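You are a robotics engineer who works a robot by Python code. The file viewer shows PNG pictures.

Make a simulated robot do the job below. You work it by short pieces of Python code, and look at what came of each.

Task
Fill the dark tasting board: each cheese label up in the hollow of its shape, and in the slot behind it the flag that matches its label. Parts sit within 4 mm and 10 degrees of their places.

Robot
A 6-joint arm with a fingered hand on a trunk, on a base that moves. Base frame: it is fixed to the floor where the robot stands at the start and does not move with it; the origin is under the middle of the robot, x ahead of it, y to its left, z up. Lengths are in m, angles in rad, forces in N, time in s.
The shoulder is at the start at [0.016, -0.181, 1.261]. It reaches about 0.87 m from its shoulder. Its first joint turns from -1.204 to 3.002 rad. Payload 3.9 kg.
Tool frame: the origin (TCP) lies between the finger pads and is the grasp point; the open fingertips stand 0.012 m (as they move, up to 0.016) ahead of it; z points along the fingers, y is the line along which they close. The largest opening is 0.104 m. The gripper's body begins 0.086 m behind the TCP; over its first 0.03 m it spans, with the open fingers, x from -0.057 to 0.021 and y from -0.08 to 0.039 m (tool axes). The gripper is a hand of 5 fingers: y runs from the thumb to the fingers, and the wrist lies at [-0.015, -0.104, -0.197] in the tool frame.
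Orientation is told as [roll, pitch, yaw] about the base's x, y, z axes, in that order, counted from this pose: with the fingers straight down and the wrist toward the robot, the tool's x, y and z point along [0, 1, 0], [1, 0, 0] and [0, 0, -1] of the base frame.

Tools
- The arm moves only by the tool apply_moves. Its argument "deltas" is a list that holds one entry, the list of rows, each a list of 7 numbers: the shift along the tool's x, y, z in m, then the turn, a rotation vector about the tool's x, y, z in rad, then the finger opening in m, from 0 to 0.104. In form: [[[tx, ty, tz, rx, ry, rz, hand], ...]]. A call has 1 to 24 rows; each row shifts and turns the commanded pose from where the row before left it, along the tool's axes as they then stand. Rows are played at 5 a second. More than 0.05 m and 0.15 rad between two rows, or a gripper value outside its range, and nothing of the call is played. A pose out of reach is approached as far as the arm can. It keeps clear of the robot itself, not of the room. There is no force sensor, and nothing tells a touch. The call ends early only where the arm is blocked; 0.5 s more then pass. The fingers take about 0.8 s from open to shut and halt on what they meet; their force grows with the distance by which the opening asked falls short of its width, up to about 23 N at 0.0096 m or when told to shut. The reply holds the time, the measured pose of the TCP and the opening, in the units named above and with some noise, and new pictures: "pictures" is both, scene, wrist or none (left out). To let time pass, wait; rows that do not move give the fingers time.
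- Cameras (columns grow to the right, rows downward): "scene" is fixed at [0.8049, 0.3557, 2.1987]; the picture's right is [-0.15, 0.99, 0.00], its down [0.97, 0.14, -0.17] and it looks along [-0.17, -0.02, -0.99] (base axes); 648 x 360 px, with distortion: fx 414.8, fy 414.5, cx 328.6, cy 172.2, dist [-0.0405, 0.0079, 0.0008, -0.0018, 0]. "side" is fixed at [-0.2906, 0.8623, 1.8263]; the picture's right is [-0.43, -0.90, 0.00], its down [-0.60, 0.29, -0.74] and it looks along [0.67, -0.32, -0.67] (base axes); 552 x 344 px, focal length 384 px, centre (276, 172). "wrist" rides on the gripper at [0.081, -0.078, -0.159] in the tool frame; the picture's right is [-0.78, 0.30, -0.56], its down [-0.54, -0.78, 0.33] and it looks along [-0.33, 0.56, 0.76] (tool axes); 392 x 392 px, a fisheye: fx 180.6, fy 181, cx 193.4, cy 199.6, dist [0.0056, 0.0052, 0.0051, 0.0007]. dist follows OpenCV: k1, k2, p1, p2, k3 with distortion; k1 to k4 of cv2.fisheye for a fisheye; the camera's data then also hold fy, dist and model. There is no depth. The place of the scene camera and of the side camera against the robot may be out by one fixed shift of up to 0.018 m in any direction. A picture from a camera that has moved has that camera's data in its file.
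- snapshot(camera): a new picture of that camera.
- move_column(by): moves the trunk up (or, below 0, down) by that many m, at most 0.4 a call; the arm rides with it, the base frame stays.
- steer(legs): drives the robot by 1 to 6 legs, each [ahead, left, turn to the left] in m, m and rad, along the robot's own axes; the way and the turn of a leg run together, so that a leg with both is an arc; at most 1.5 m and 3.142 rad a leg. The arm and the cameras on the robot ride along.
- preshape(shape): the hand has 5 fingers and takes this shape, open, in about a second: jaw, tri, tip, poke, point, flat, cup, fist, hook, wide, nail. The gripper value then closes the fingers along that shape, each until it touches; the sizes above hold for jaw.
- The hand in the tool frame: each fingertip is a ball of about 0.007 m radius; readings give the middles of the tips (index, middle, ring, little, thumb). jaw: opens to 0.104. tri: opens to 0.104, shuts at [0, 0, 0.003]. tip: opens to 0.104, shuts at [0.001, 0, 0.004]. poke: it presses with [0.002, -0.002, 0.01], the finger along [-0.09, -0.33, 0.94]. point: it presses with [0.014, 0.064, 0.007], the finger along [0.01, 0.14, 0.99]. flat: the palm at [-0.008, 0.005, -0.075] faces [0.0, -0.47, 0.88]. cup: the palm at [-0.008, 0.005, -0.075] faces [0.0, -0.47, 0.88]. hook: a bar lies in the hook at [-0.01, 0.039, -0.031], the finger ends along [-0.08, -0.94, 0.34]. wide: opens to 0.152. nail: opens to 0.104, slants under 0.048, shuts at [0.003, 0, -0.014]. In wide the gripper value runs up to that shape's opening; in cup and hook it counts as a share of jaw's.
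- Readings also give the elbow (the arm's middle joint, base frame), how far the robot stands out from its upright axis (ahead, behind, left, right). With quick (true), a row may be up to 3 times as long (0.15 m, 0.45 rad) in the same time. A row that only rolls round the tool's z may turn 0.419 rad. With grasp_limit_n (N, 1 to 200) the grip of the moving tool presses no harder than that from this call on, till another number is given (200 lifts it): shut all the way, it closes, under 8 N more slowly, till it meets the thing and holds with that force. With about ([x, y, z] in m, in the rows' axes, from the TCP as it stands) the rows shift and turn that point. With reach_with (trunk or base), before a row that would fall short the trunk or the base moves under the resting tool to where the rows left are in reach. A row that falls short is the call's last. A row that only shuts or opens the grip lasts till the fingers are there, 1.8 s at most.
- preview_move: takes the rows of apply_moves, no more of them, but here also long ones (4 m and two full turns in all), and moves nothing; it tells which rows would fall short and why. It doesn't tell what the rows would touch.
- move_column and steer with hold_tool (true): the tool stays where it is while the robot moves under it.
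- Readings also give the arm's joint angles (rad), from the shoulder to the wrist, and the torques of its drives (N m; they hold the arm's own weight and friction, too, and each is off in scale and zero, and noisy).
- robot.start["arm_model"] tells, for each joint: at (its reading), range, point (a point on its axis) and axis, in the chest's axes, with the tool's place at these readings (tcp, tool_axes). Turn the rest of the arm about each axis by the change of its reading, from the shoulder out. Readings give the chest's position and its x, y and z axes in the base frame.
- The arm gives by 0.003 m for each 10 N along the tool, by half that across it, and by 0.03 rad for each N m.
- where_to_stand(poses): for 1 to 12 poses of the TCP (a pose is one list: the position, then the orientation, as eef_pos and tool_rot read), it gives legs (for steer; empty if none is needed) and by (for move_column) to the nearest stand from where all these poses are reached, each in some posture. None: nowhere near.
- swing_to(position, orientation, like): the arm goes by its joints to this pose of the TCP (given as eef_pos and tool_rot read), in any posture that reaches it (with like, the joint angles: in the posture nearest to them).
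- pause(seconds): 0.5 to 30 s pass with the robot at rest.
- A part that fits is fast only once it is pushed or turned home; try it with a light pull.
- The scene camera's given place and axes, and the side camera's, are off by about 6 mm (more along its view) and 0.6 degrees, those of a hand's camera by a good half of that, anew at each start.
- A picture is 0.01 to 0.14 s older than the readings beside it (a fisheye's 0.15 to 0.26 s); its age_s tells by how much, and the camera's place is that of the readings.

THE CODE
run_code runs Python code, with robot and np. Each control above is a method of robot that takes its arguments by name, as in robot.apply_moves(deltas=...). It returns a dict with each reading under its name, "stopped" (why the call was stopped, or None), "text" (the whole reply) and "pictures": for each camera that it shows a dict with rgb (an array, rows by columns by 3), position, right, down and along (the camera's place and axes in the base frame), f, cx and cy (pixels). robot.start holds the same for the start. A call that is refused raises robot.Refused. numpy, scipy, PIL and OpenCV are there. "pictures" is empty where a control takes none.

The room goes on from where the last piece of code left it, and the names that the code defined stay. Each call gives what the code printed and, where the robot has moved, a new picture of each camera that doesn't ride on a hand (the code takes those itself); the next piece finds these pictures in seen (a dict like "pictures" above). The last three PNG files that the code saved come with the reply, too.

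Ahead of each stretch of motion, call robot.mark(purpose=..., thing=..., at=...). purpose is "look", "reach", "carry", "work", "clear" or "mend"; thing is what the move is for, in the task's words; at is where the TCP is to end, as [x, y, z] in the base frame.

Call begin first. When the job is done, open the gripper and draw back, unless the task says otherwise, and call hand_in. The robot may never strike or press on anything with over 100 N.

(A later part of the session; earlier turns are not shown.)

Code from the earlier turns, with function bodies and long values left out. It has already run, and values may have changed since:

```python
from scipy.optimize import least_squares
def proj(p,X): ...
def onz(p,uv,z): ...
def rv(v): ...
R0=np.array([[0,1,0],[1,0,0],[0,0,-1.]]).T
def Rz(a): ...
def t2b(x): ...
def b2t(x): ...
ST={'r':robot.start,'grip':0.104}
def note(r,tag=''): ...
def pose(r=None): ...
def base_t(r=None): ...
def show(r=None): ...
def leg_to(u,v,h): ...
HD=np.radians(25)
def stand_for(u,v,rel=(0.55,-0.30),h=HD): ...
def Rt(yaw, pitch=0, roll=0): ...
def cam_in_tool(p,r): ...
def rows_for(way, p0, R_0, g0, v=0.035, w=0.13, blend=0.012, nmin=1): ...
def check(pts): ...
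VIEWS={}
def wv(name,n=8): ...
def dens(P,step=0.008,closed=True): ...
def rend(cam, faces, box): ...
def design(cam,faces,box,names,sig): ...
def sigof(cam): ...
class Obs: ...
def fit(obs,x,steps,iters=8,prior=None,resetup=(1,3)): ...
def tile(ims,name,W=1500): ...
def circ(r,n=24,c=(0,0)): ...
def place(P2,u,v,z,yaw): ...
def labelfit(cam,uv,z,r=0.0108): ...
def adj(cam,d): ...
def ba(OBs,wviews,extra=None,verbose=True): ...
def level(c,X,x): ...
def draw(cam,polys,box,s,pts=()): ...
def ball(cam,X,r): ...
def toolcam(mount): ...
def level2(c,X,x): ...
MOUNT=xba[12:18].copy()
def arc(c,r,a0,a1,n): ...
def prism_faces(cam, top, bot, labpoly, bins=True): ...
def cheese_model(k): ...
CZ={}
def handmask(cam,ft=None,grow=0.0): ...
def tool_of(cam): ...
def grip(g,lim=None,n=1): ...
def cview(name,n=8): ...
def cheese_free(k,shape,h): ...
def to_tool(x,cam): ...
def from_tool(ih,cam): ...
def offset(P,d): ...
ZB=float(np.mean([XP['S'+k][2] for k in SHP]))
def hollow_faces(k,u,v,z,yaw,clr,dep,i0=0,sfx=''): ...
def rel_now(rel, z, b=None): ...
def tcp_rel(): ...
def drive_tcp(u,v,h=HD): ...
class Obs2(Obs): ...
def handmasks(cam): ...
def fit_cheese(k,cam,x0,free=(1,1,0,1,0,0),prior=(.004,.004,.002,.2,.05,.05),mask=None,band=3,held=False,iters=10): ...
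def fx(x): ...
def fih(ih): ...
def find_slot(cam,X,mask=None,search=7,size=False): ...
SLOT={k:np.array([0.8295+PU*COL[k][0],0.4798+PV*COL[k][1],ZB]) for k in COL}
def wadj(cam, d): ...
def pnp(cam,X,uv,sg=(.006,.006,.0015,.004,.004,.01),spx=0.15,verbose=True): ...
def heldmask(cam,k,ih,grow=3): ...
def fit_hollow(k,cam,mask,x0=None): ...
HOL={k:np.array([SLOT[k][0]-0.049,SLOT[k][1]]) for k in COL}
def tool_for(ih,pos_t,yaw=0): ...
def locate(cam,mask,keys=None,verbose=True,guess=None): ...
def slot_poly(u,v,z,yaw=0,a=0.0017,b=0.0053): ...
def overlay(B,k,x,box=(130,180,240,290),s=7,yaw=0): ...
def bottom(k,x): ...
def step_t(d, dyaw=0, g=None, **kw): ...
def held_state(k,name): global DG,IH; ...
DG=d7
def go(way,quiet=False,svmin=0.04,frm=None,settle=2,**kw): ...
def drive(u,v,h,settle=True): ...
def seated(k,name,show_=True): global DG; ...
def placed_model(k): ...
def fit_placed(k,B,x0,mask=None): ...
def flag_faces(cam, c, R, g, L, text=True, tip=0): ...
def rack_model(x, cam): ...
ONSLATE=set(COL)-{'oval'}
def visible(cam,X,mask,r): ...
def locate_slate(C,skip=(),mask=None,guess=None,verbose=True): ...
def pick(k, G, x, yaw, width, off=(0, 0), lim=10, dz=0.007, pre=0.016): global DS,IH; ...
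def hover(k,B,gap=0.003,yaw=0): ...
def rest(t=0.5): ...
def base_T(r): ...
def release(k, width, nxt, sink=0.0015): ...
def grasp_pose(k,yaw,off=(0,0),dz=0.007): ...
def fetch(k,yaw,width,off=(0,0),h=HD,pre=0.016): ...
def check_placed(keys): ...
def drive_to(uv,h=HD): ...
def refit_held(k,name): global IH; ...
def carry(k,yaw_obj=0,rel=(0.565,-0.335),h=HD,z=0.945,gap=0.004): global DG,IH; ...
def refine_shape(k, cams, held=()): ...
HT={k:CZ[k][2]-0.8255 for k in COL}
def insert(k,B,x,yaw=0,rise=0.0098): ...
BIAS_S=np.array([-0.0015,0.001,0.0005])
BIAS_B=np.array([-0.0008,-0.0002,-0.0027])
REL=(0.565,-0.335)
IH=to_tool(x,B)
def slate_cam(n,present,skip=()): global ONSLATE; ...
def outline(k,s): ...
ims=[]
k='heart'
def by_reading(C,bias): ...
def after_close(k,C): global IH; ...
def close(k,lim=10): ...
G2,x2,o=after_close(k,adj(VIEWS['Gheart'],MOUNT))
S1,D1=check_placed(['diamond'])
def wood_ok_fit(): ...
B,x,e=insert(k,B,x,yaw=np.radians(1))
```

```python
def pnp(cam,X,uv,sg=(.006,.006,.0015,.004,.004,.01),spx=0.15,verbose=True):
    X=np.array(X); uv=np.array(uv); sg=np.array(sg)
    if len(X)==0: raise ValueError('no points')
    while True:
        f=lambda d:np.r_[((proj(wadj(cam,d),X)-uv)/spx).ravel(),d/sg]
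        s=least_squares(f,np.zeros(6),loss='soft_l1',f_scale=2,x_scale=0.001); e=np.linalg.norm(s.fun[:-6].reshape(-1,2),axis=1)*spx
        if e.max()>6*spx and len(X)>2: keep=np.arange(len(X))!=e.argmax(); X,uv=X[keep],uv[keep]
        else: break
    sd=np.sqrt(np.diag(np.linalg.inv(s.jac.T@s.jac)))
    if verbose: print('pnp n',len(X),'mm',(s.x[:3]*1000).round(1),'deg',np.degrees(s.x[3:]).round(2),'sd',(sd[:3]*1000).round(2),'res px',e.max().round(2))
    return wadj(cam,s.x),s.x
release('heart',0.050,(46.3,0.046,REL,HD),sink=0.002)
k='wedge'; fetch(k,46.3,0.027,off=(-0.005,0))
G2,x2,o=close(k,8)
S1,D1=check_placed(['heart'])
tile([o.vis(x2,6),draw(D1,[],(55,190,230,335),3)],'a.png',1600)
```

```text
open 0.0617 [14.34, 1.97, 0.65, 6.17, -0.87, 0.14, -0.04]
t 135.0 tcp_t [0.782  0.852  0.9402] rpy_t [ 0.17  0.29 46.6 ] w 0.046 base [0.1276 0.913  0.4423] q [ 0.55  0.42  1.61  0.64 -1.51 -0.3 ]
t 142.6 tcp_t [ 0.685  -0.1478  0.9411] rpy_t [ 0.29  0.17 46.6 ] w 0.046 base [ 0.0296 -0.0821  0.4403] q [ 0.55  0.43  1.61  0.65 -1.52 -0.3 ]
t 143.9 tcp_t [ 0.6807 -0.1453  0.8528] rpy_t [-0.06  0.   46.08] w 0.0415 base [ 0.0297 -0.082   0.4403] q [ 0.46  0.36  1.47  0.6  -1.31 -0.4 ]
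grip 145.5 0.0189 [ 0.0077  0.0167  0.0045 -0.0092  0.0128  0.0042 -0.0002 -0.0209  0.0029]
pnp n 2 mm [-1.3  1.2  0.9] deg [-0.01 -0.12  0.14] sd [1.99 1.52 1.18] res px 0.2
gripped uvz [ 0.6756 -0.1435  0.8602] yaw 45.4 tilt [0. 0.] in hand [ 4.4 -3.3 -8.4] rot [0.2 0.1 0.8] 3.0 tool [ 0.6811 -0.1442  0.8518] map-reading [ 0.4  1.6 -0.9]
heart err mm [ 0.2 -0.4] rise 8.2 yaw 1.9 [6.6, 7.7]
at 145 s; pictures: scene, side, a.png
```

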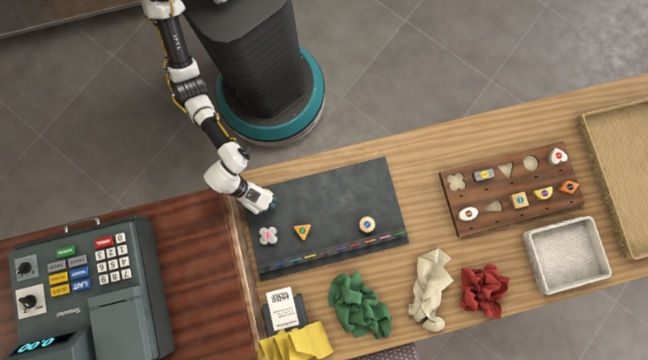

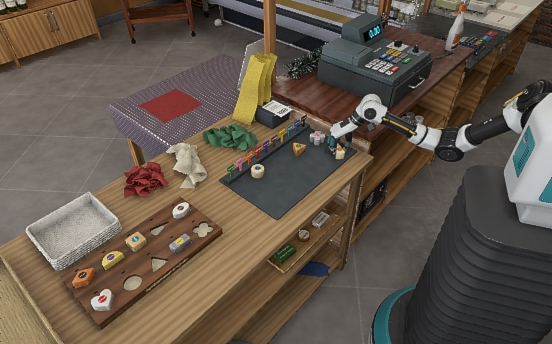

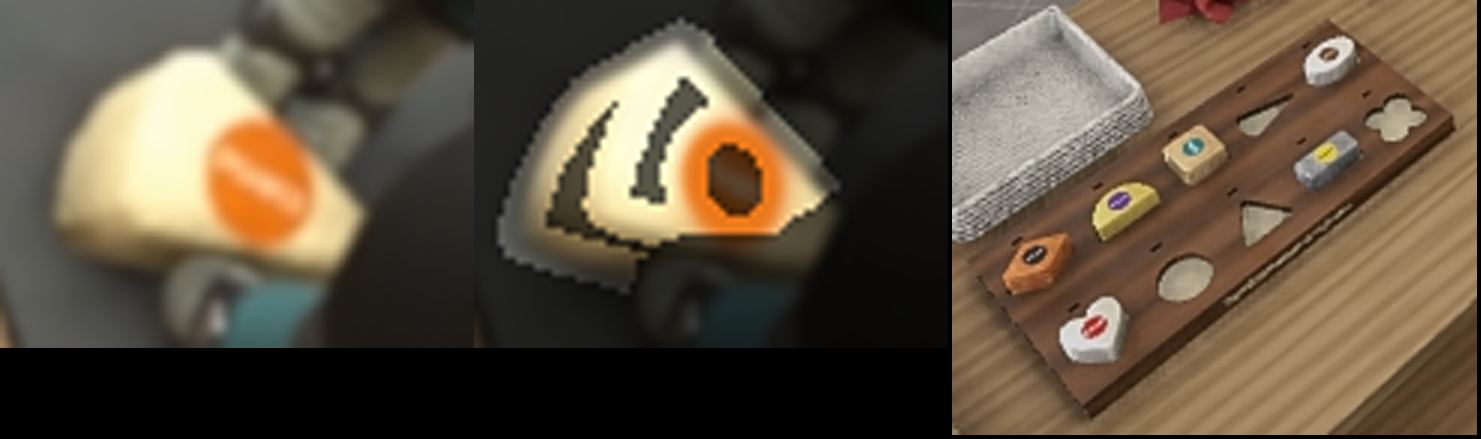

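```python
B,x,e=carry(k,rel=(0.565,-0.35),gap=0.005); print(B['slots'].keys(),np.array(ST['r']['fingertips'])[[0,1,4]].ravel())
tile([overlay(B,k,x),draw(B,[],(130,180,240,290),7)],'a.png',1600)
```

```text
t 148.0 tcp_t [ 0.6912 -0.1577  0.9437] rpy_t [-0.06 -0.29  1.22] w 0.0174 base [ 0.0297 -0.082   0.4403] q [ 0.53  0.22  1.63 -0.03 -1.53  0.36]
in hand [ 4.9 -2.  -8.4] rot [-0.9 -0.1 -2.7] 2.6
t 151.9 tcp_t [0.8956 0.5719 0.9441] rpy_t [-0.17 -0.11  0.88] w 0.0174 base [0.2348 0.6472 0.4273] q [ 0.52  0.23  1.64 -0.02 -1.53  0.36]
in hand [ 4.7 -2.2 -8.4] rot [-1.  -0.3 -3.6] 3.0
t 154.1 tcp_t [0.8918 0.5715 0.8813] rpy_t [ 0.11  0.97 -3.42] w 0.0174 base [0.2341 0.6464 0.4343] q [ 0.47  0.18  1.51 -0.1  -1.39  0.45]
torques [15.46, 3.23, 0.73, 7.14, -1.11, 0.73, -0.05]
in hand [ 4.9 -2.  -8.4] rot [-0.6 -0.2 -4.8] 2.7
pnp n 7 mm [-2.6 -2.4 -2. ] deg [-0.29  0.36 -0.06] sd [0.17 0.15 0.25] res px 0.25
uvz [0.8896 0.5748 0.8869] yaw 1.3 tilt [-0.1  0.6] bottom err mm [-0.6 -1.5  5.1] tool [0.8911 0.5698 0.8785]
map-reading [-0.7 -1.7 -2.8]
dict_keys(['clover', 'rect', 'tri', 'round', 'square', 'half', 'diamond']) [ 0.0078  0.0162  0.0042 -0.0092  0.0128  0.0042  0.0004 -0.0188  0.0033]
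at 154 s; pictures: scene, side, a.png
```

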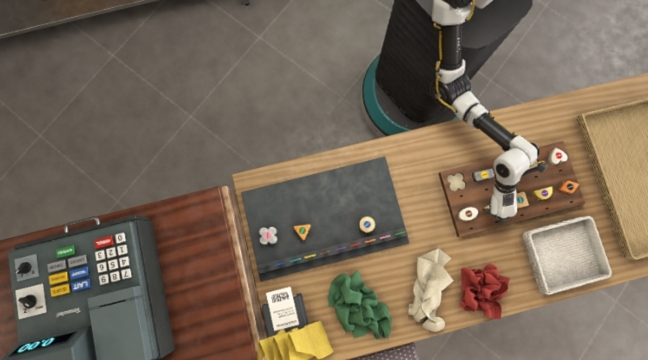

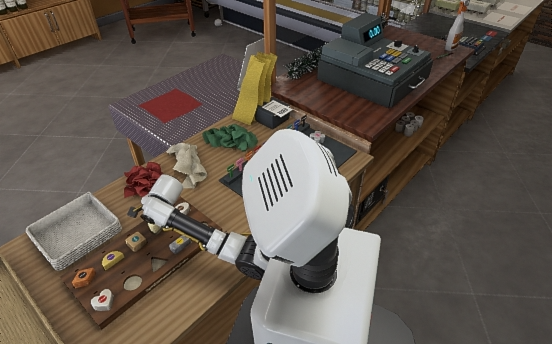

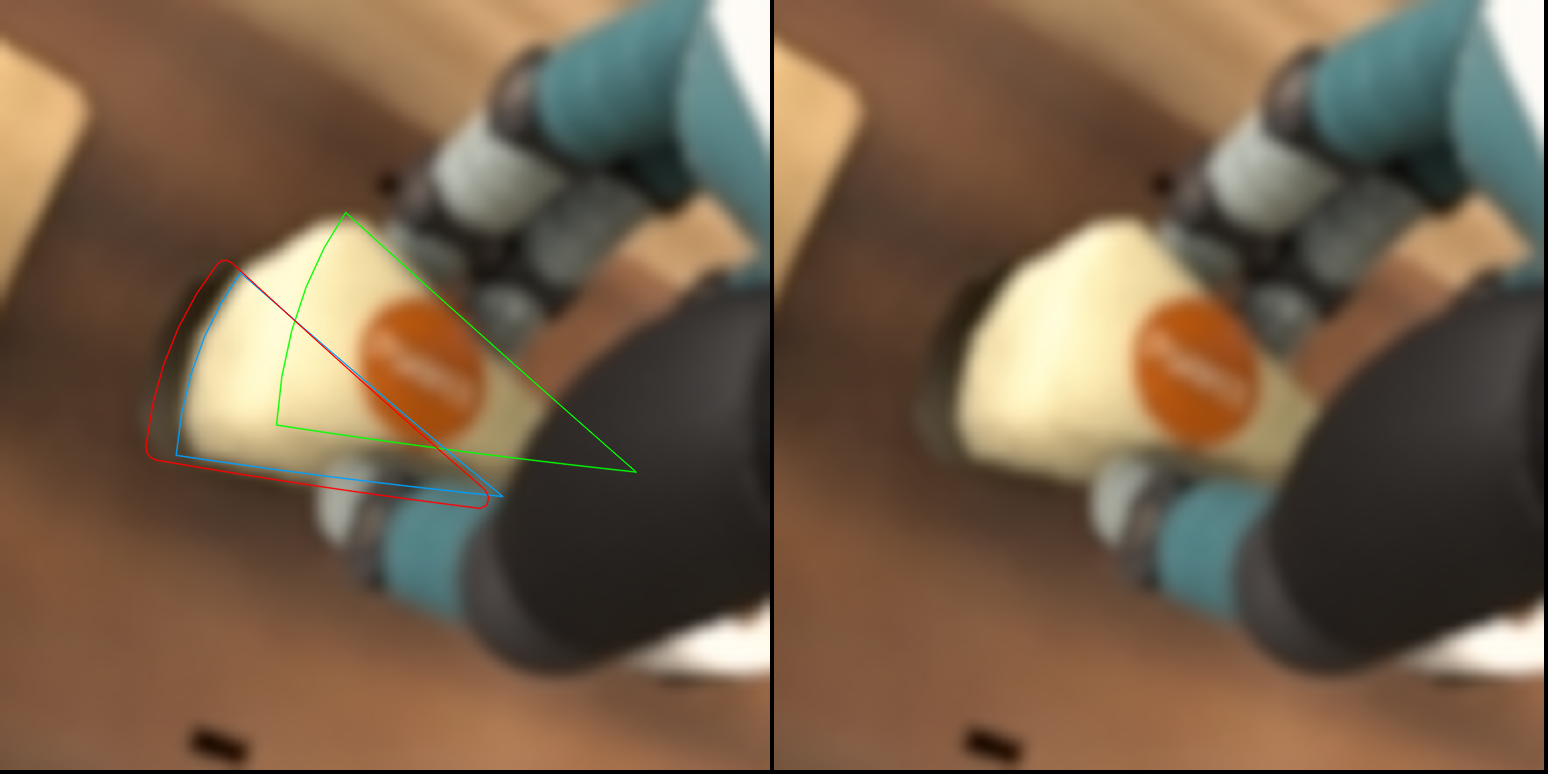

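```python
x[3]-=np.radians(0.4)
B,x,e=insert(k,B,x)
tile([overlay(B,k,x,s=5),draw(B,[],(130,180,240,290),5)],'a.png',1600)
```

```text
t 155.9 tcp_t [0.8929 0.5723 0.8629] rpy_t [ 0.34  1.03 -4.11] w 0.0177 base [0.2341 0.6464 0.4343] q [ 0.46  0.17  1.47 -0.12 -1.34  0.47]
torques [13.91, 3.94, 0.6, 7.35, -1.0, 0.44, -0.06]
in hand [ 6.5 -2.5 -8.4] rot [-0.7 -2.6 -4.7] 2.7
pnp n 7 mm [-0.  -0.7 -1. ] deg [-0.25  0.34  0.02] sd [0.12 0.11 0.22] res px 0.27
uvz [0.8907 0.5802 0.8705] yaw 0.5 tilt [-2.5  0.8] bottom err mm [  0.5   2.4 -11.3] tool [0.8926 0.5736 0.862 ]
at 156 s; pictures: scene, side, a.png
```

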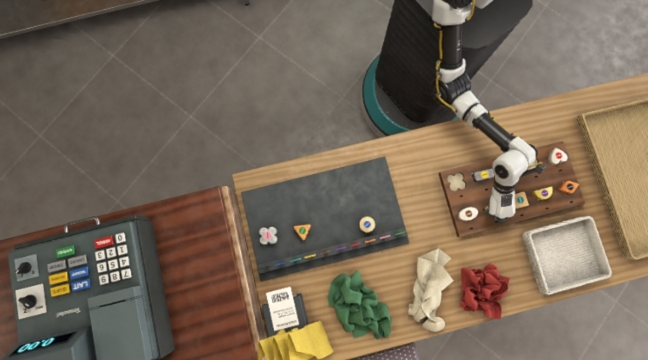

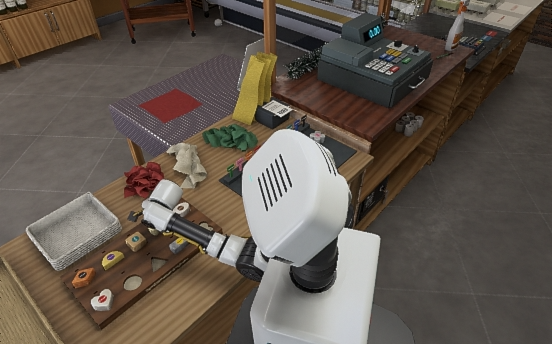

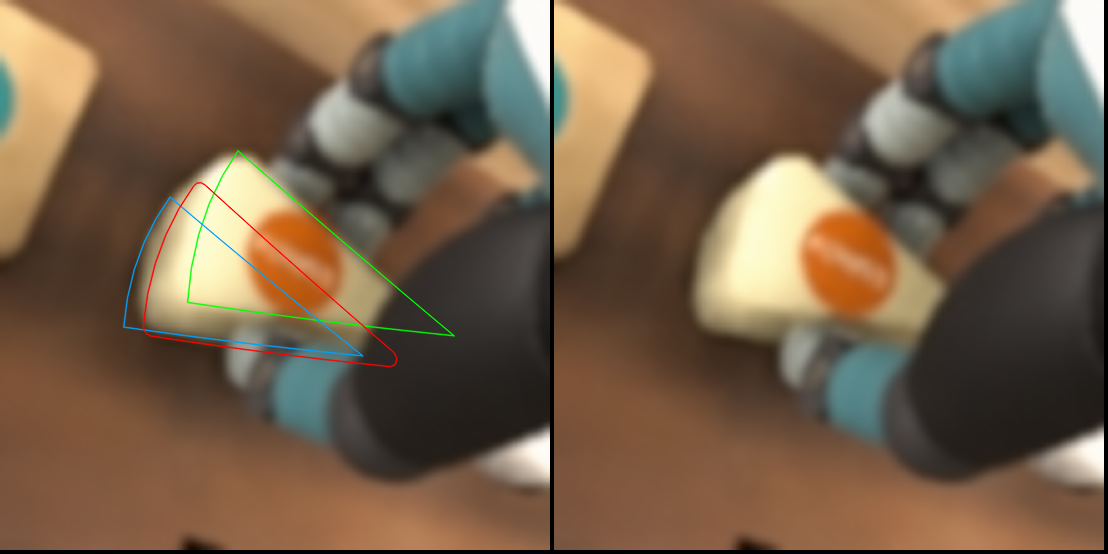

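```python
p,R=pose(); robot.mark(purpose='clear',thing='wedge cheese',at=(p+[0,0,0.07]).tolist())
note(robot.apply_moves(deltas=[[[0.]*6+[0.038]]*4]),'open'); ST['grip']=0.038
C=cview('Owedge'); Bo,DG=locate(C,handmask(C)|heldmask(C,k,IH),guess=DG)
def fit_placed(k,B,x0,mask=None,tilt=0,held=False):
    a,b=handmasks(B)
    o=Obs2(B,placed_model(k),x0,band=3,mask=(a if held else handmask(B)) if mask is None else mask,rbf=('bg','top','side'),scale=8,extra=[b] if held else None)
    st=np.array([.0004,.0004,.0006*(not held),0 if k=='round' else .015,.02*tilt,.02*tilt])
    x,sd=fit([o],x0,st,iters=10,prior=(.003,.003,.004,.1,.15,.15),resetup=(1,3,5)); return x,sd,o
x0=np.array([*HOL[k],CZ[k][2]+0.008,0,0,0])
xx,sd,o=fit_placed(k,Bo,x0,held=True); print(fx(xx),(xx[:2]-HOL[k])*1000,o.rms)
xt,sd,o=fit_placed(k,Bo,x0,held=True,tilt=1); print(fx(xt),(xt[:2]-HOL[k])*1000,o.rms)
S1,D1=check_placed([])
tile([overlay(Bo,k,xx,s=5),draw(Bo,[],(130,180,240,290),5),draw(D1,[],(135,205,185,250),9)],'a.png',1600)
```

```text
pnp n 7 mm [-0.7 -0.8 -1.6] deg [-0.25  0.36  0.03] sd [0.12 0.11 0.22] res px 0.23
uvz [0.8892 0.5779 0.8682] yaw -0.4 tilt [0. 0.] [-0.5876  1.7083] 3.1521829735597975
uvz [0.8892 0.5781 0.8682] yaw -0.2 tilt [3.1 1.8] [-0.5423  1.9177] 3.2832531269140413
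at 158 s; pictures: scene, side, a.png
```

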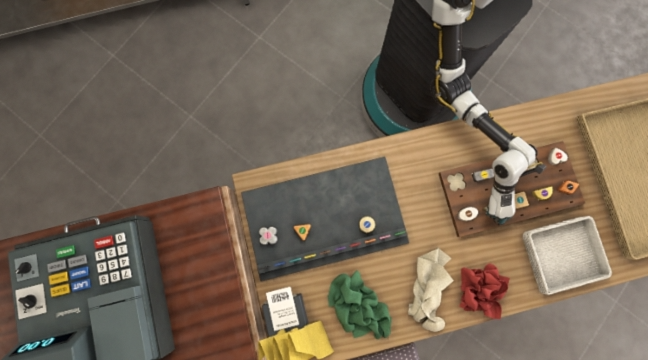

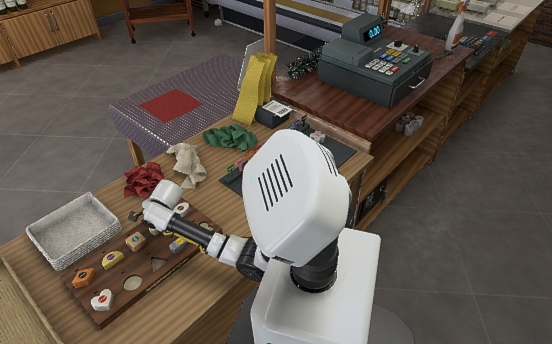

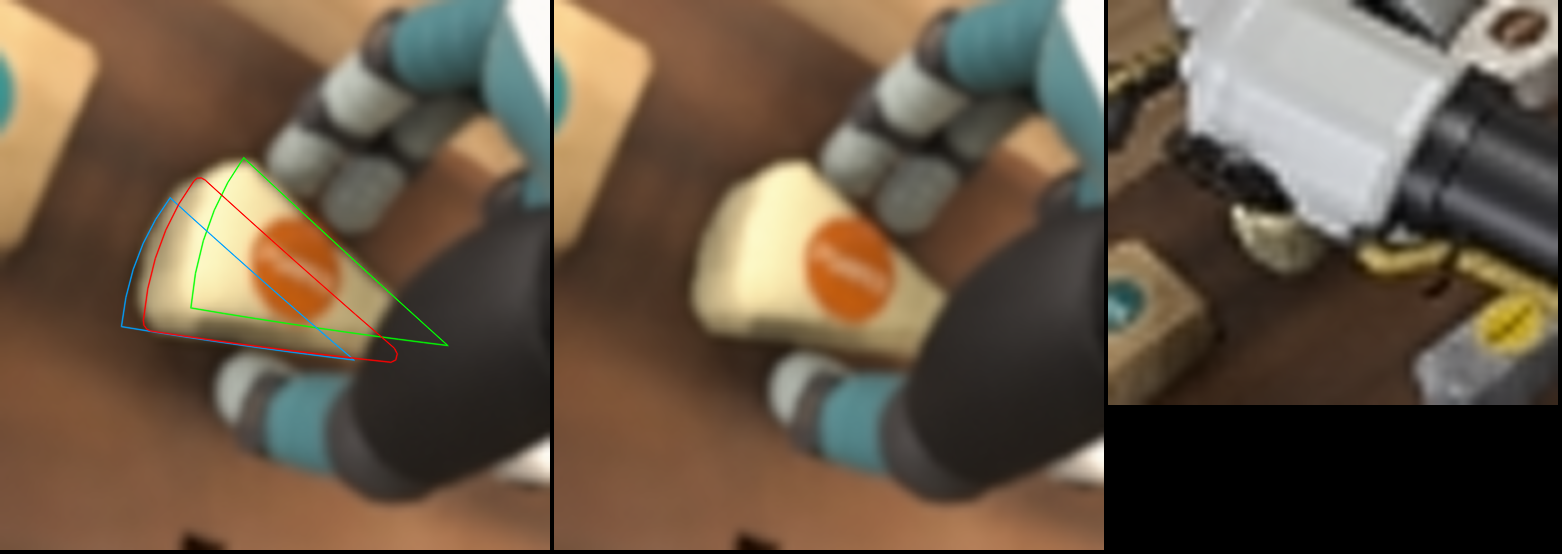

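```python
p,R=pose(); b=base_t()
go([(p+[0,0,0.04],R,0.04,0.025),(rel_now(REL,0.94),Rz(b[2]-HD)@Rt(72),0.066)],settle=0)
k='round'; CZ[k][3]=np.radians(72); fetch(k,72,0.049)
G2,x2,o=close(k)
S1,D1=check_placed(['wedge'])
tile([o.vis(x2,5),draw(D1,[],(55,190,230,335),4)],'a.png',1600)
```

```text
t 160.6 tcp_t [0.8882 0.5815 0.9408] rpy_t [ 0.11 -0.11 72.1 ] w 0.065 base [0.2341 0.6464 0.4343] q [ 0.66  0.47  1.43  0.92 -1.63 -0.76]
t 164.0 tcp_t [0.8403 0.1596 0.9411] rpy_t [ 0.23 -0.17 72.21] w 0.065 base [0.1855 0.2254 0.4343] q [ 0.67  0.46  1.43  0.91 -1.63 -0.75]
t 166.1 tcp_t [0.8459 0.1526 0.8521] rpy_t [ 0.23 -0.06 72.21] w 0.0633 base [0.1855 0.2258 0.4343] q [ 0.62  0.43  1.22  0.89 -1.45 -0.93]
grip 167.6 0.0426 [ 0.0093  0.0293  0.0041 -0.0087  0.0282  0.0041 -0.0001 -0.0301  0.003 ]
pnp n 2 mm [-3.   0.5 -0.1] deg [ 0.   -0.   -0.08] sd [1.7  0.71 1.06] res px 0.02
gripped uvz [0.8429 0.1538 0.8582] yaw 72.0 tilt [0. 0.] in hand [ 0.2  0.2 -7.8] rot [ 0.1 -0.1  0. ] 2.4 tool [0.843  0.1535 0.8504] map-reading [-2.9  1.1 -1.6]
wedge err mm [-1.1  2.1] rise 8.1 yaw 0.1 [7.2, 6.3]
at 168 s; pictures: scene, side, a.png
```

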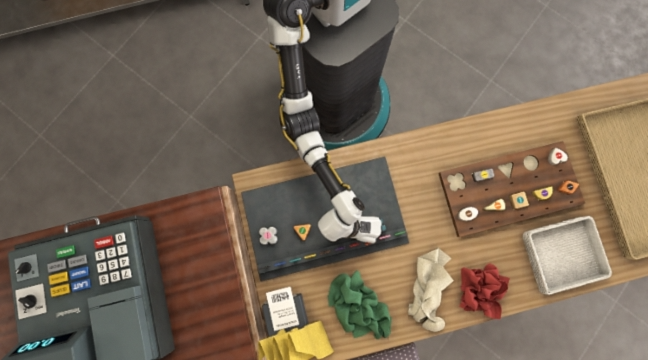

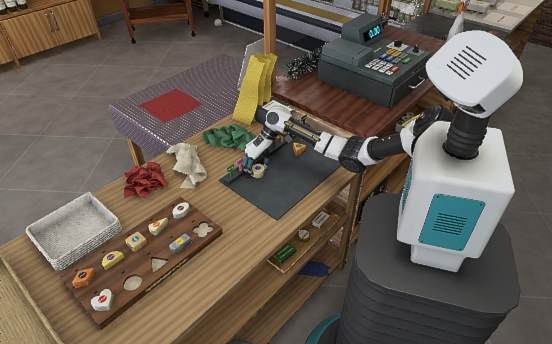

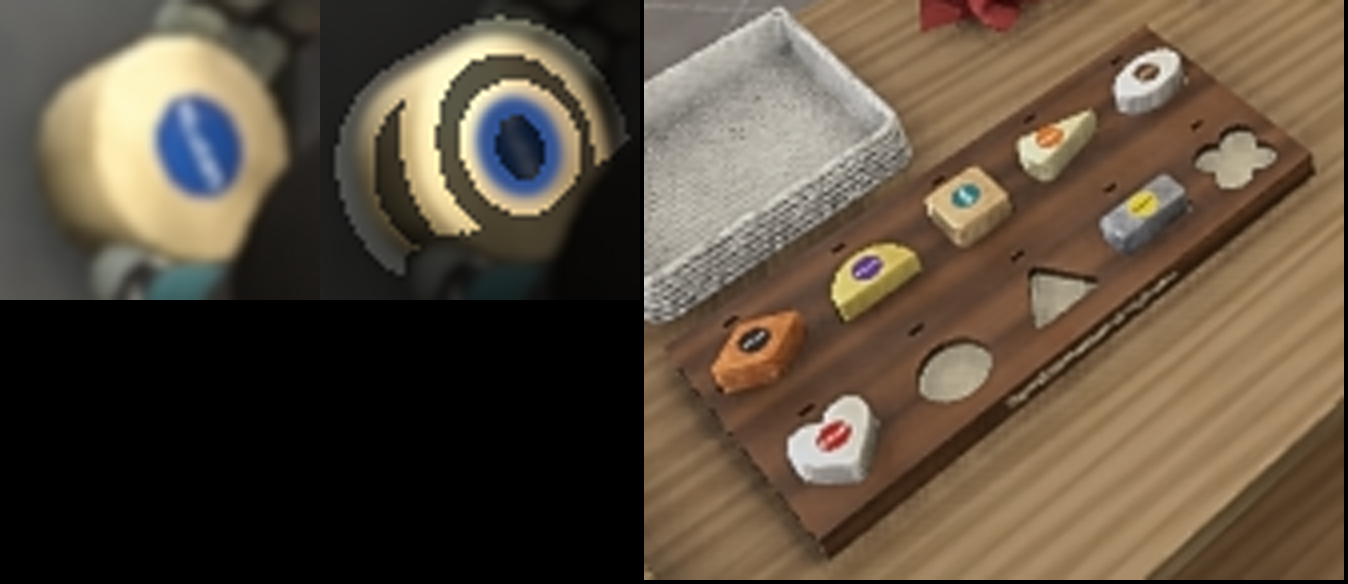

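```python
B,x,e=carry(k,yaw_obj=np.radians(15),gap=0.005); print(B['slots'].keys())
if np.abs(e[:2]).max()<0.005:
    Bh,xh=B,x
    B,x,e=insert(k,B,x)
tile([overlay(Bh,k,xh,s=5),overlay(B,k,x,s=5)],'a.png',1600)
```

```text
t 170.6 tcp_t [0.8379 0.1608 0.9438] rpy_t [ 0.11 -0.34 14.68] w 0.0422 base [0.1855 0.2258 0.4343] q [ 0.5   0.26  1.7   0.15 -1.52  0.18]
in hand [ 0.4  0.  -7.8] rot [-0.4  0.   0. ] 2.7
t 174.3 tcp_t [0.7805 0.7391 0.9438] rpy_t [ 0.   -0.29 14.57] w 0.0418 base [0.1299 0.8071 0.4293] q [ 0.5   0.26  1.7   0.15 -1.52  0.18]
in hand [ 0.2  0.1 -7.8] rot [0.2 1.5 0. ] 2.7
t 175.8 tcp_t [0.779  0.7422 0.8757] rpy_t [-1.15 -0.17 14.97] w 0.0418 base [0.1298 0.8071 0.4293] q [ 0.43  0.21  1.58  0.09 -1.34  0.15]
torques [15.02, 4.6, 0.61, 7.69, -0.89, 0.76, -0.01]
in hand [ 0.2  0.1 -7.8] rot [0.2 1.1 0. ] 2.5
pnp n 1 mm [-2.9 -0.7 -0.1] deg [-0.01  0.01  0.03] sd [1.51 0.63 1.48] res px 0.0
uvz [0.7763 0.743  0.8827] yaw 15.0 tilt [-0.1 -0.2] bottom err mm [-4.1 -0.3  7.2] tool [0.7764 0.7426 0.875 ]
map-reading [-2.6  0.4 -0.7]
dict_keys(['heart'])
t 178.3 tcp_t [0.7834 0.7431 0.8611] rpy_t [-1.15 -0.23 14.97] w 0.0419 base [0.1298 0.8071 0.4293] q [ 0.43  0.21  1.52  0.09 -1.28  0.15]
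torques [14.76, 3.14, 0.65, 6.53, -0.75, 0.93, -0.06]
in hand [ 0.2 -0.4 -7.8] rot [0.9 2.1 0. ] 2.3
pnp n 1 mm [-1.8 -0.8 -0.1] deg [-0.    0.    0.02] sd [1.54 0.57 1.47] res px 0.0
uvz [0.7813 0.7427 0.8666] yaw 14.9 tilt [0.7 0.8] bottom err mm [ 0.3 -0.1 -8.9] tool [0.7818 0.7425 0.8588]
at 178 s; pictures: scene, side, a.png
```

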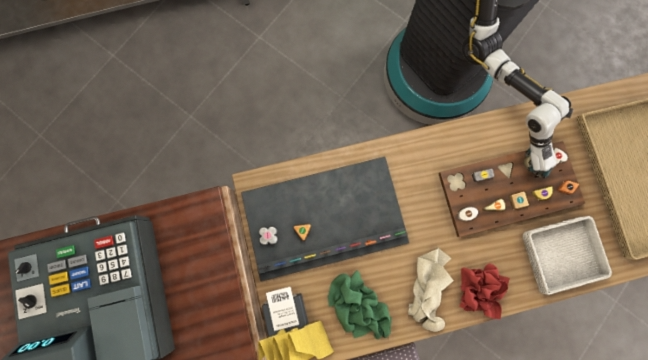

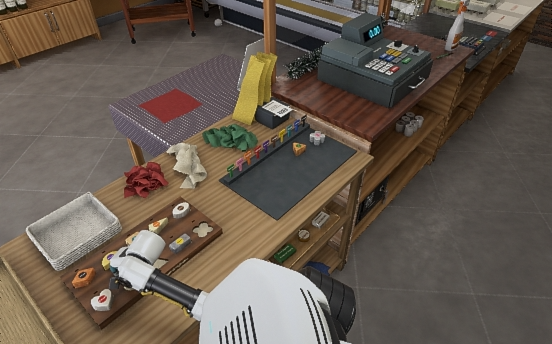

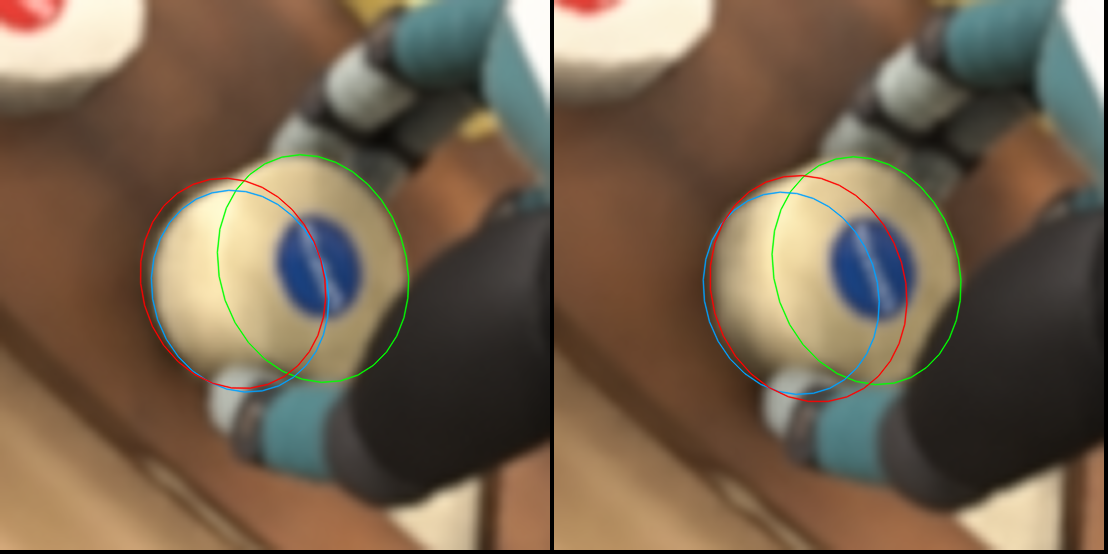

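```python
release('round',0.046,(53,0.064,REL,HD),sink=0)
k='tri'; fetch(k,53,0.046,off=(0,-0.006))
rest(0.5)
C=cview('Ptri'); G=by_reading(C,BIAS_S); xx,sd,o=fit_cheese(k,G,CZ[k][:4],held=True); print(fx(xx),fih(to_tool(xx,G)),np.array(ST['r']['fingertips'])[[0,1,4]].ravel())
S1,D1=check_placed(['round'])
tile([o.vis(xx,5),draw(D1,[],(55,190,230,335),3)],'a.png',1600)
```

```text
open 0.056 [14.39, 4.39, 0.68, 7.21, -0.86, 0.69, -0.04]
t 181.9 tcp_t [0.7827 0.7367 0.9414] rpy_t [-0.17  0.17 52.56] w 0.0631 base [0.1299 0.8071 0.4293] q [ 0.57  0.44  1.58  0.71 -1.54 -0.41]
t 187.7 tcp_t [ 0.81   -0.0525  0.9403] rpy_t [-0.06  0.17 53.07] w 0.0631 base [0.1574 0.0073 0.4433] q [ 0.57  0.44  1.58  0.71 -1.54 -0.41]
t 189.3 tcp_t [ 0.8103 -0.0555  0.8523] rpy_t [-0.06  0.17 53.07] w 0.0605 base [0.1574 0.0078 0.4433] q [ 0.48  0.4   1.42  0.7  -1.34 -0.53]
uvz [ 0.813  -0.0506  0.8597] yaw -6.7 tilt [0. 0.] in hand [-1.   5.7 -7. ] rot [-0.1  0.2 59.7] [ 0.0091  0.037   0.0039 -0.0082  0.0368  0.0045 -0.0009 -0.0376  0.0029]
round err mm [0.5 0.4] rise 7.5 yaw 0.0 [6.7, 7.8]
at 190 s; pictures: scene, side, a.png
```

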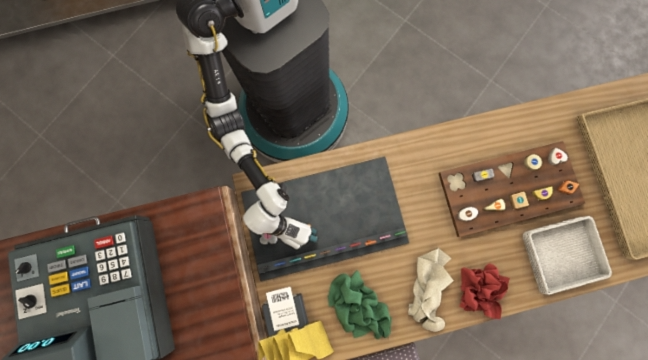

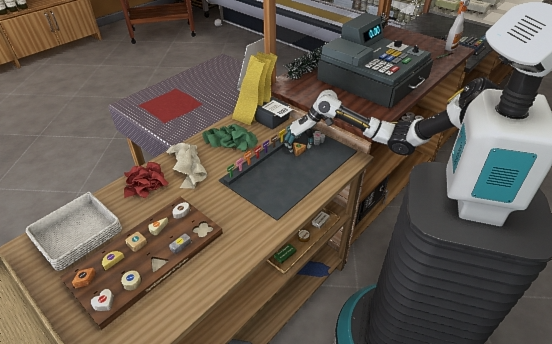

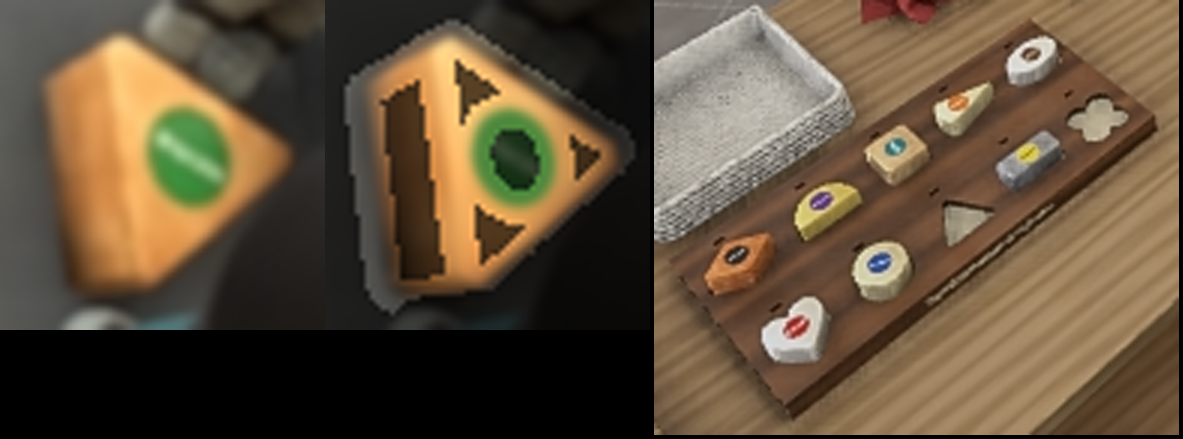

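```python
G2,x2,o=close(k)
B,x,e=carry(k,gap=0.006); print(B['slots'].keys())
tile([overlay(B,k,x,s=6),draw(B,[],(0,60,300,360),2)],'a.png',1600)
```

```text
grip 191.3 0.0403 [ 0.0087  0.0269  0.0042 -0.0092  0.0277  0.0028  0.0003 -0.0301  0.0027]
pnp n 5 mm [-4.3  0.3  1.1] deg [-0.11 -0.03 -0.16] sd [0.39 0.45 0.5 ] res px 1.76
gripped uvz [ 0.8117 -0.0502  0.8597] yaw -4.8 tilt [0. 0.] in hand [-0.9  5.8 -7.1] rot [-0.1  0.3 57.7] 2.8 tool [ 0.8075 -0.0544  0.8527] map-reading [-2.8  1.2  0.2]
t 192.8 tcp_t [ 0.8114 -0.0523  0.9449] rpy_t [-0.23  0.17 57.94] w 0.0403 base [0.1574 0.0078 0.4433] q [ 0.6   0.45  1.55  0.78 -1.56 -0.49]
in hand [-0.8  5.2 -7.1] rot [ 0.6  0.7 56.8] 3.0
t 197.4 tcp_t [0.7782 0.6456 0.9455] rpy_t [-0.06  0.17 57.2 ] w 0.0403 base [0.124  0.7201 0.4263] q [ 0.6   0.45  1.55  0.78 -1.56 -0.49]
in hand [-0.7  5.  -7.1] rot [ 4.2  1.2 60.8] 3.3
t 198.9 tcp_t [0.7791 0.6518 0.8814] rpy_t [-3.15 -2.92 60.69] w 0.0405 base [0.124  0.7201 0.4263] q [ 0.5   0.42  1.48  0.78 -1.37 -0.65]
torques [15.24, 6.97, 0.65, 7.08, -0.27, 0.66, -0.01]
in hand [-0.7  5.2 -7. ] rot [ 1.2  0.1 57. ] 2.4
pnp n 4 mm [-1.2 -1.1 -0.8] deg [ 0.07  0.02 -0.09] sd [0.25 0.35 0.3 ] res px 0.13
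uvz [0.78   0.6551 0.8859] yaw 3.4 tilt [ 0.5 -3.2] bottom err mm [1.7 0.  6.1] tool [0.7774 0.6511 0.8785]
map-reading [-1.8 -0.7 -2.9]
dict_keys(['clover', 'rect', 'round', 'heart'])
at 199 s; pictures: scene, side, a.png
```

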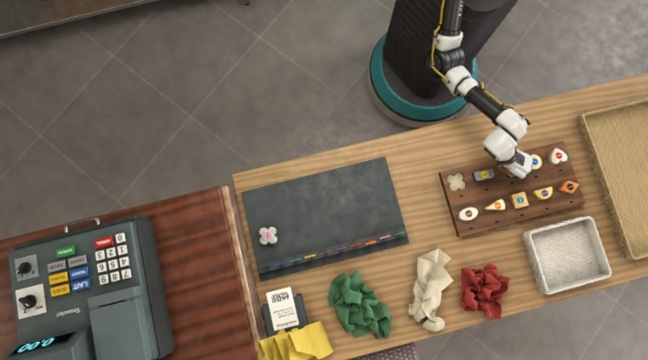

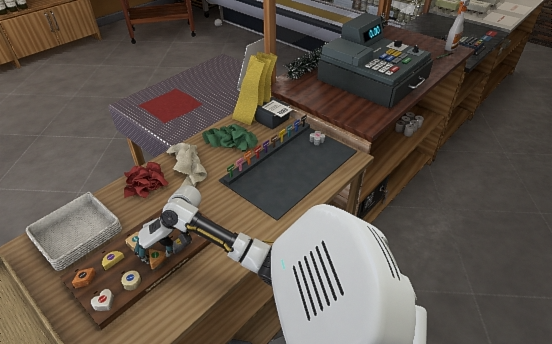

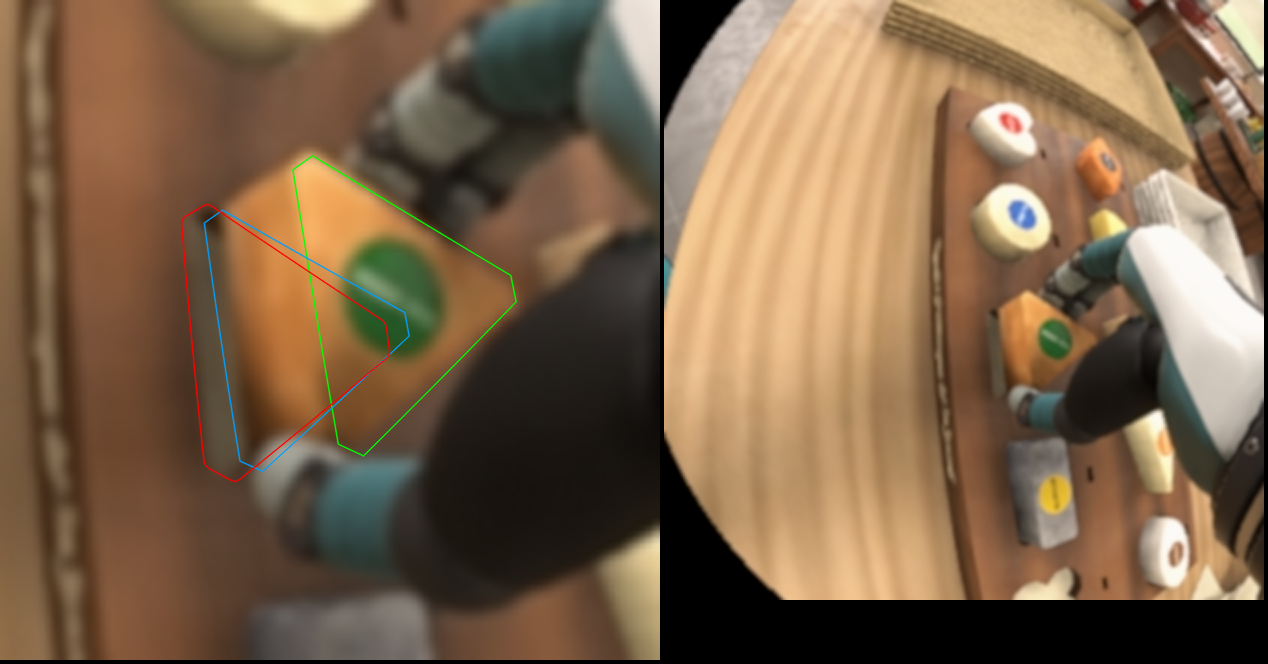

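```python
def insert_full(k,B,ih,yaw=0,rise=0.0095):
    p0,R_0=tool_of(B); x=from_tool(ih,B); gap=x[2]-HT[k]-ZB; z1=x[2]+min(0,0.0035-gap)
    p1,R1=tool_for(ih,[*HOL[k],z1],yaw); p2,_=tool_for(ih,[*HOL[k],CZ[k][2]+rise],yaw)
    go([(p1,R1,0.0,0.003),(p1-[0,0,0.001],R1,0.0,0.001),(p2,R1,0.0,0.005)],frm=(p0,R_0),settle=3,w=0.05)
    print('torques',ST['r']['joint torques'])
    return held_state(k,'I'+k)
IH=(IH[0],rv(np.radians([0.8,0.3,57.0]))@R0); print(fih(IH))
B,x,e=insert_full(k,B,IH)
tile([overlay(B,k,x,s=5),draw(B,[],(130,180,240,290),5)],'a.png',1600)
```

```text
in hand [-0.7  5.2 -7. ] rot [ 0.8  0.3 57. ]
t 201.0 tcp_t [0.7768 0.6523 0.8649] rpy_t [-0.8  -0.29 57.48] w 0.0395 base [0.124  0.7201 0.4263] q [ 0.52  0.39  1.41  0.73 -1.38 -0.62]
torques [15.88, 6.16, 0.64, 7.26, -0.26, 0.66, -0.04]
in hand [-0.7  4.9 -7. ] rot [ 2.   0.5 56.2] 2.1
pnp n 4 mm [-2.2 -2.2  0. ] deg [-0.11  0.   -0.04] sd [0.2  0.31 0.29] res px 0.08
uvz [0.7803 0.6555 0.869 ] yaw 1.3 tilt [-0.6  1.1] bottom err mm [ -0.6  -0.3 -10.9] tool [0.7772 0.6517 0.8619]
at 201 s; pictures: scene, side, a.png
```

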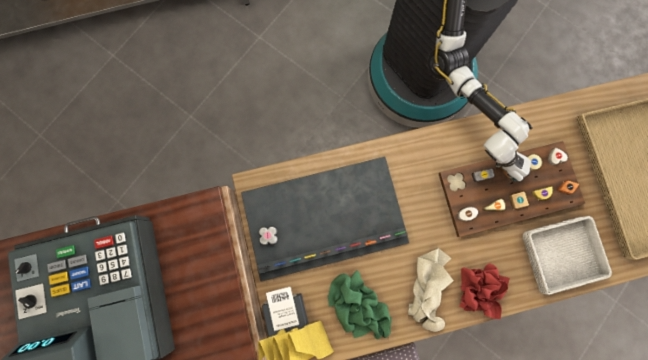

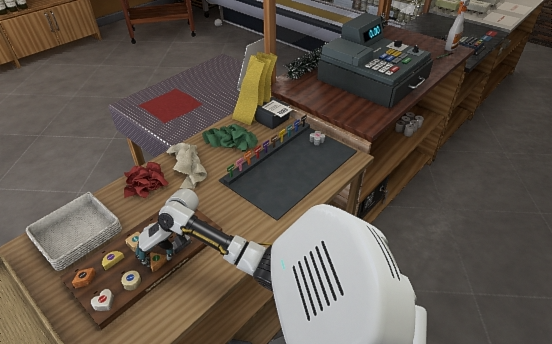

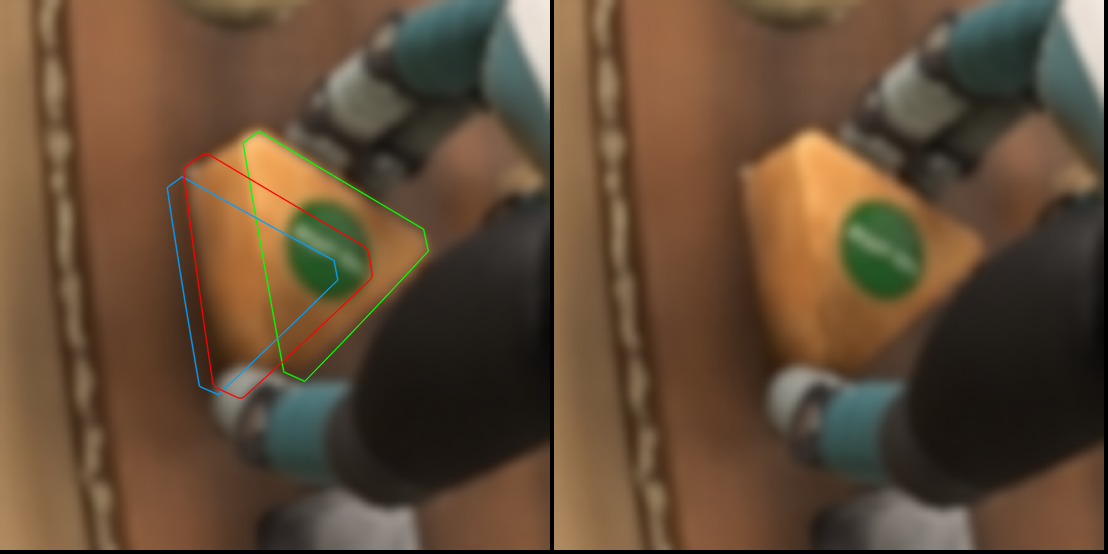

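```python
def carry(k,yaw_obj=0,rel=(0.565,-0.335),h=HD,z=0.945,gap=0.004):
    global IH,DG
    robot.mark(purpose='carry',thing=k+' cheese',at=t2b([*HOL[k],0.862]).tolist())
    p,R=pose(); pt,Rp=tool_for(IH,[*HOL[k],0.9],yaw_obj); b=base_t(); Rp=Rz(b[2]-h)@Rp
    go([(p+[0,0,0.06],R,0.0,0.025),(rel_now(rel,z),Rp,0.0)],settle=0)
    ONSLATE.discard(k)
    x,o=refit_held(k,'L'+k)
    p0,R_0=drive_to(b2t(pt),h); wv('A'+k,2)
    p,R=tool_for(IH,[*HOL[k],ZB+CZ[k][4]+gap],yaw_obj)
    go([(p+[0,0,0.025],R,0.0),(p,R,0.0,0.015)],frm=(p0+t2b(BIAS_B),R_0),settle=3)
    DG=np.array([-0.001,-0.001,-0.002,0,0,0])
    print('torques',ST['r']['joint torques'])
    B,x,e=held_state(k,'H'+k,); print('map-reading',(b2t(tool_of(B)[0]-pose()[0])*1000).round(1)); return B,x,e
release('tri',0.044,(-8.2,0.068,REL,HD),sink=0.001)
k='clover'; fetch(k,-8.2,0.052,off=(0,0.002))
G2,x2,o=close(k)
S1,D1=check_placed(['tri'])
tile([o.vis(x2,5),draw(D1,[],(55,190,230,335),3),draw(G2,[],(100,90,300,290),4)],'a.png',1600)
```

```text
open 0.0539 [15.42, 6.04, 0.63, 6.94, -0.27, 0.63, -0.03]
t 205.6 tcp_t [0.7775 0.6482 0.94  ] rpy_t [ 0.4   0.   -8.98] w 0.0697 base [0.124  0.7201 0.4263] q [ 0.54  0.14  1.6  -0.2  -1.55  0.5 ]
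t 211.5 tcp_t [ 0.8092 -0.1585  0.9396] rpy_t [ 0.4   0.17 -7.89] w 0.0697 base [ 0.1541 -0.1013  0.4403] q [ 0.55  0.13  1.59 -0.2  -1.55  0.5 ]
t 212.8 tcp_t [ 0.8021 -0.1627  0.8488] rpy_t [-0.17  0.11 -8.35] w 0.0668 base [ 0.1541 -0.101   0.4403] q [ 0.42  0.12  1.46 -0.24 -1.31  0.57]
grip 214.8 0.0419 [ 0.0083  0.026   0.0035 -0.0091  0.0258  0.0039 -0.0001 -0.0331  0.003 ]
pnp n 5 mm [-1.3  2.2 -0.5] deg [-0.16  0.02  0.14] sd [0.74 0.48 0.62] res px 0.37
gripped uvz [ 0.7967 -0.1621  0.8569] yaw -9.2 tilt [0. 0.] in hand [-1.6 -3.5 -8.1] rot [0.2 0.4 0.9] 3.0 tool [ 0.8004 -0.1611  0.8489] map-reading [-1.6  1.7  0.1]
tri err mm [-0.9  0.2] rise 8.4 yaw -0.8 [6.4, 7.6]
at 215 s; pictures: scene, side, a.png
```

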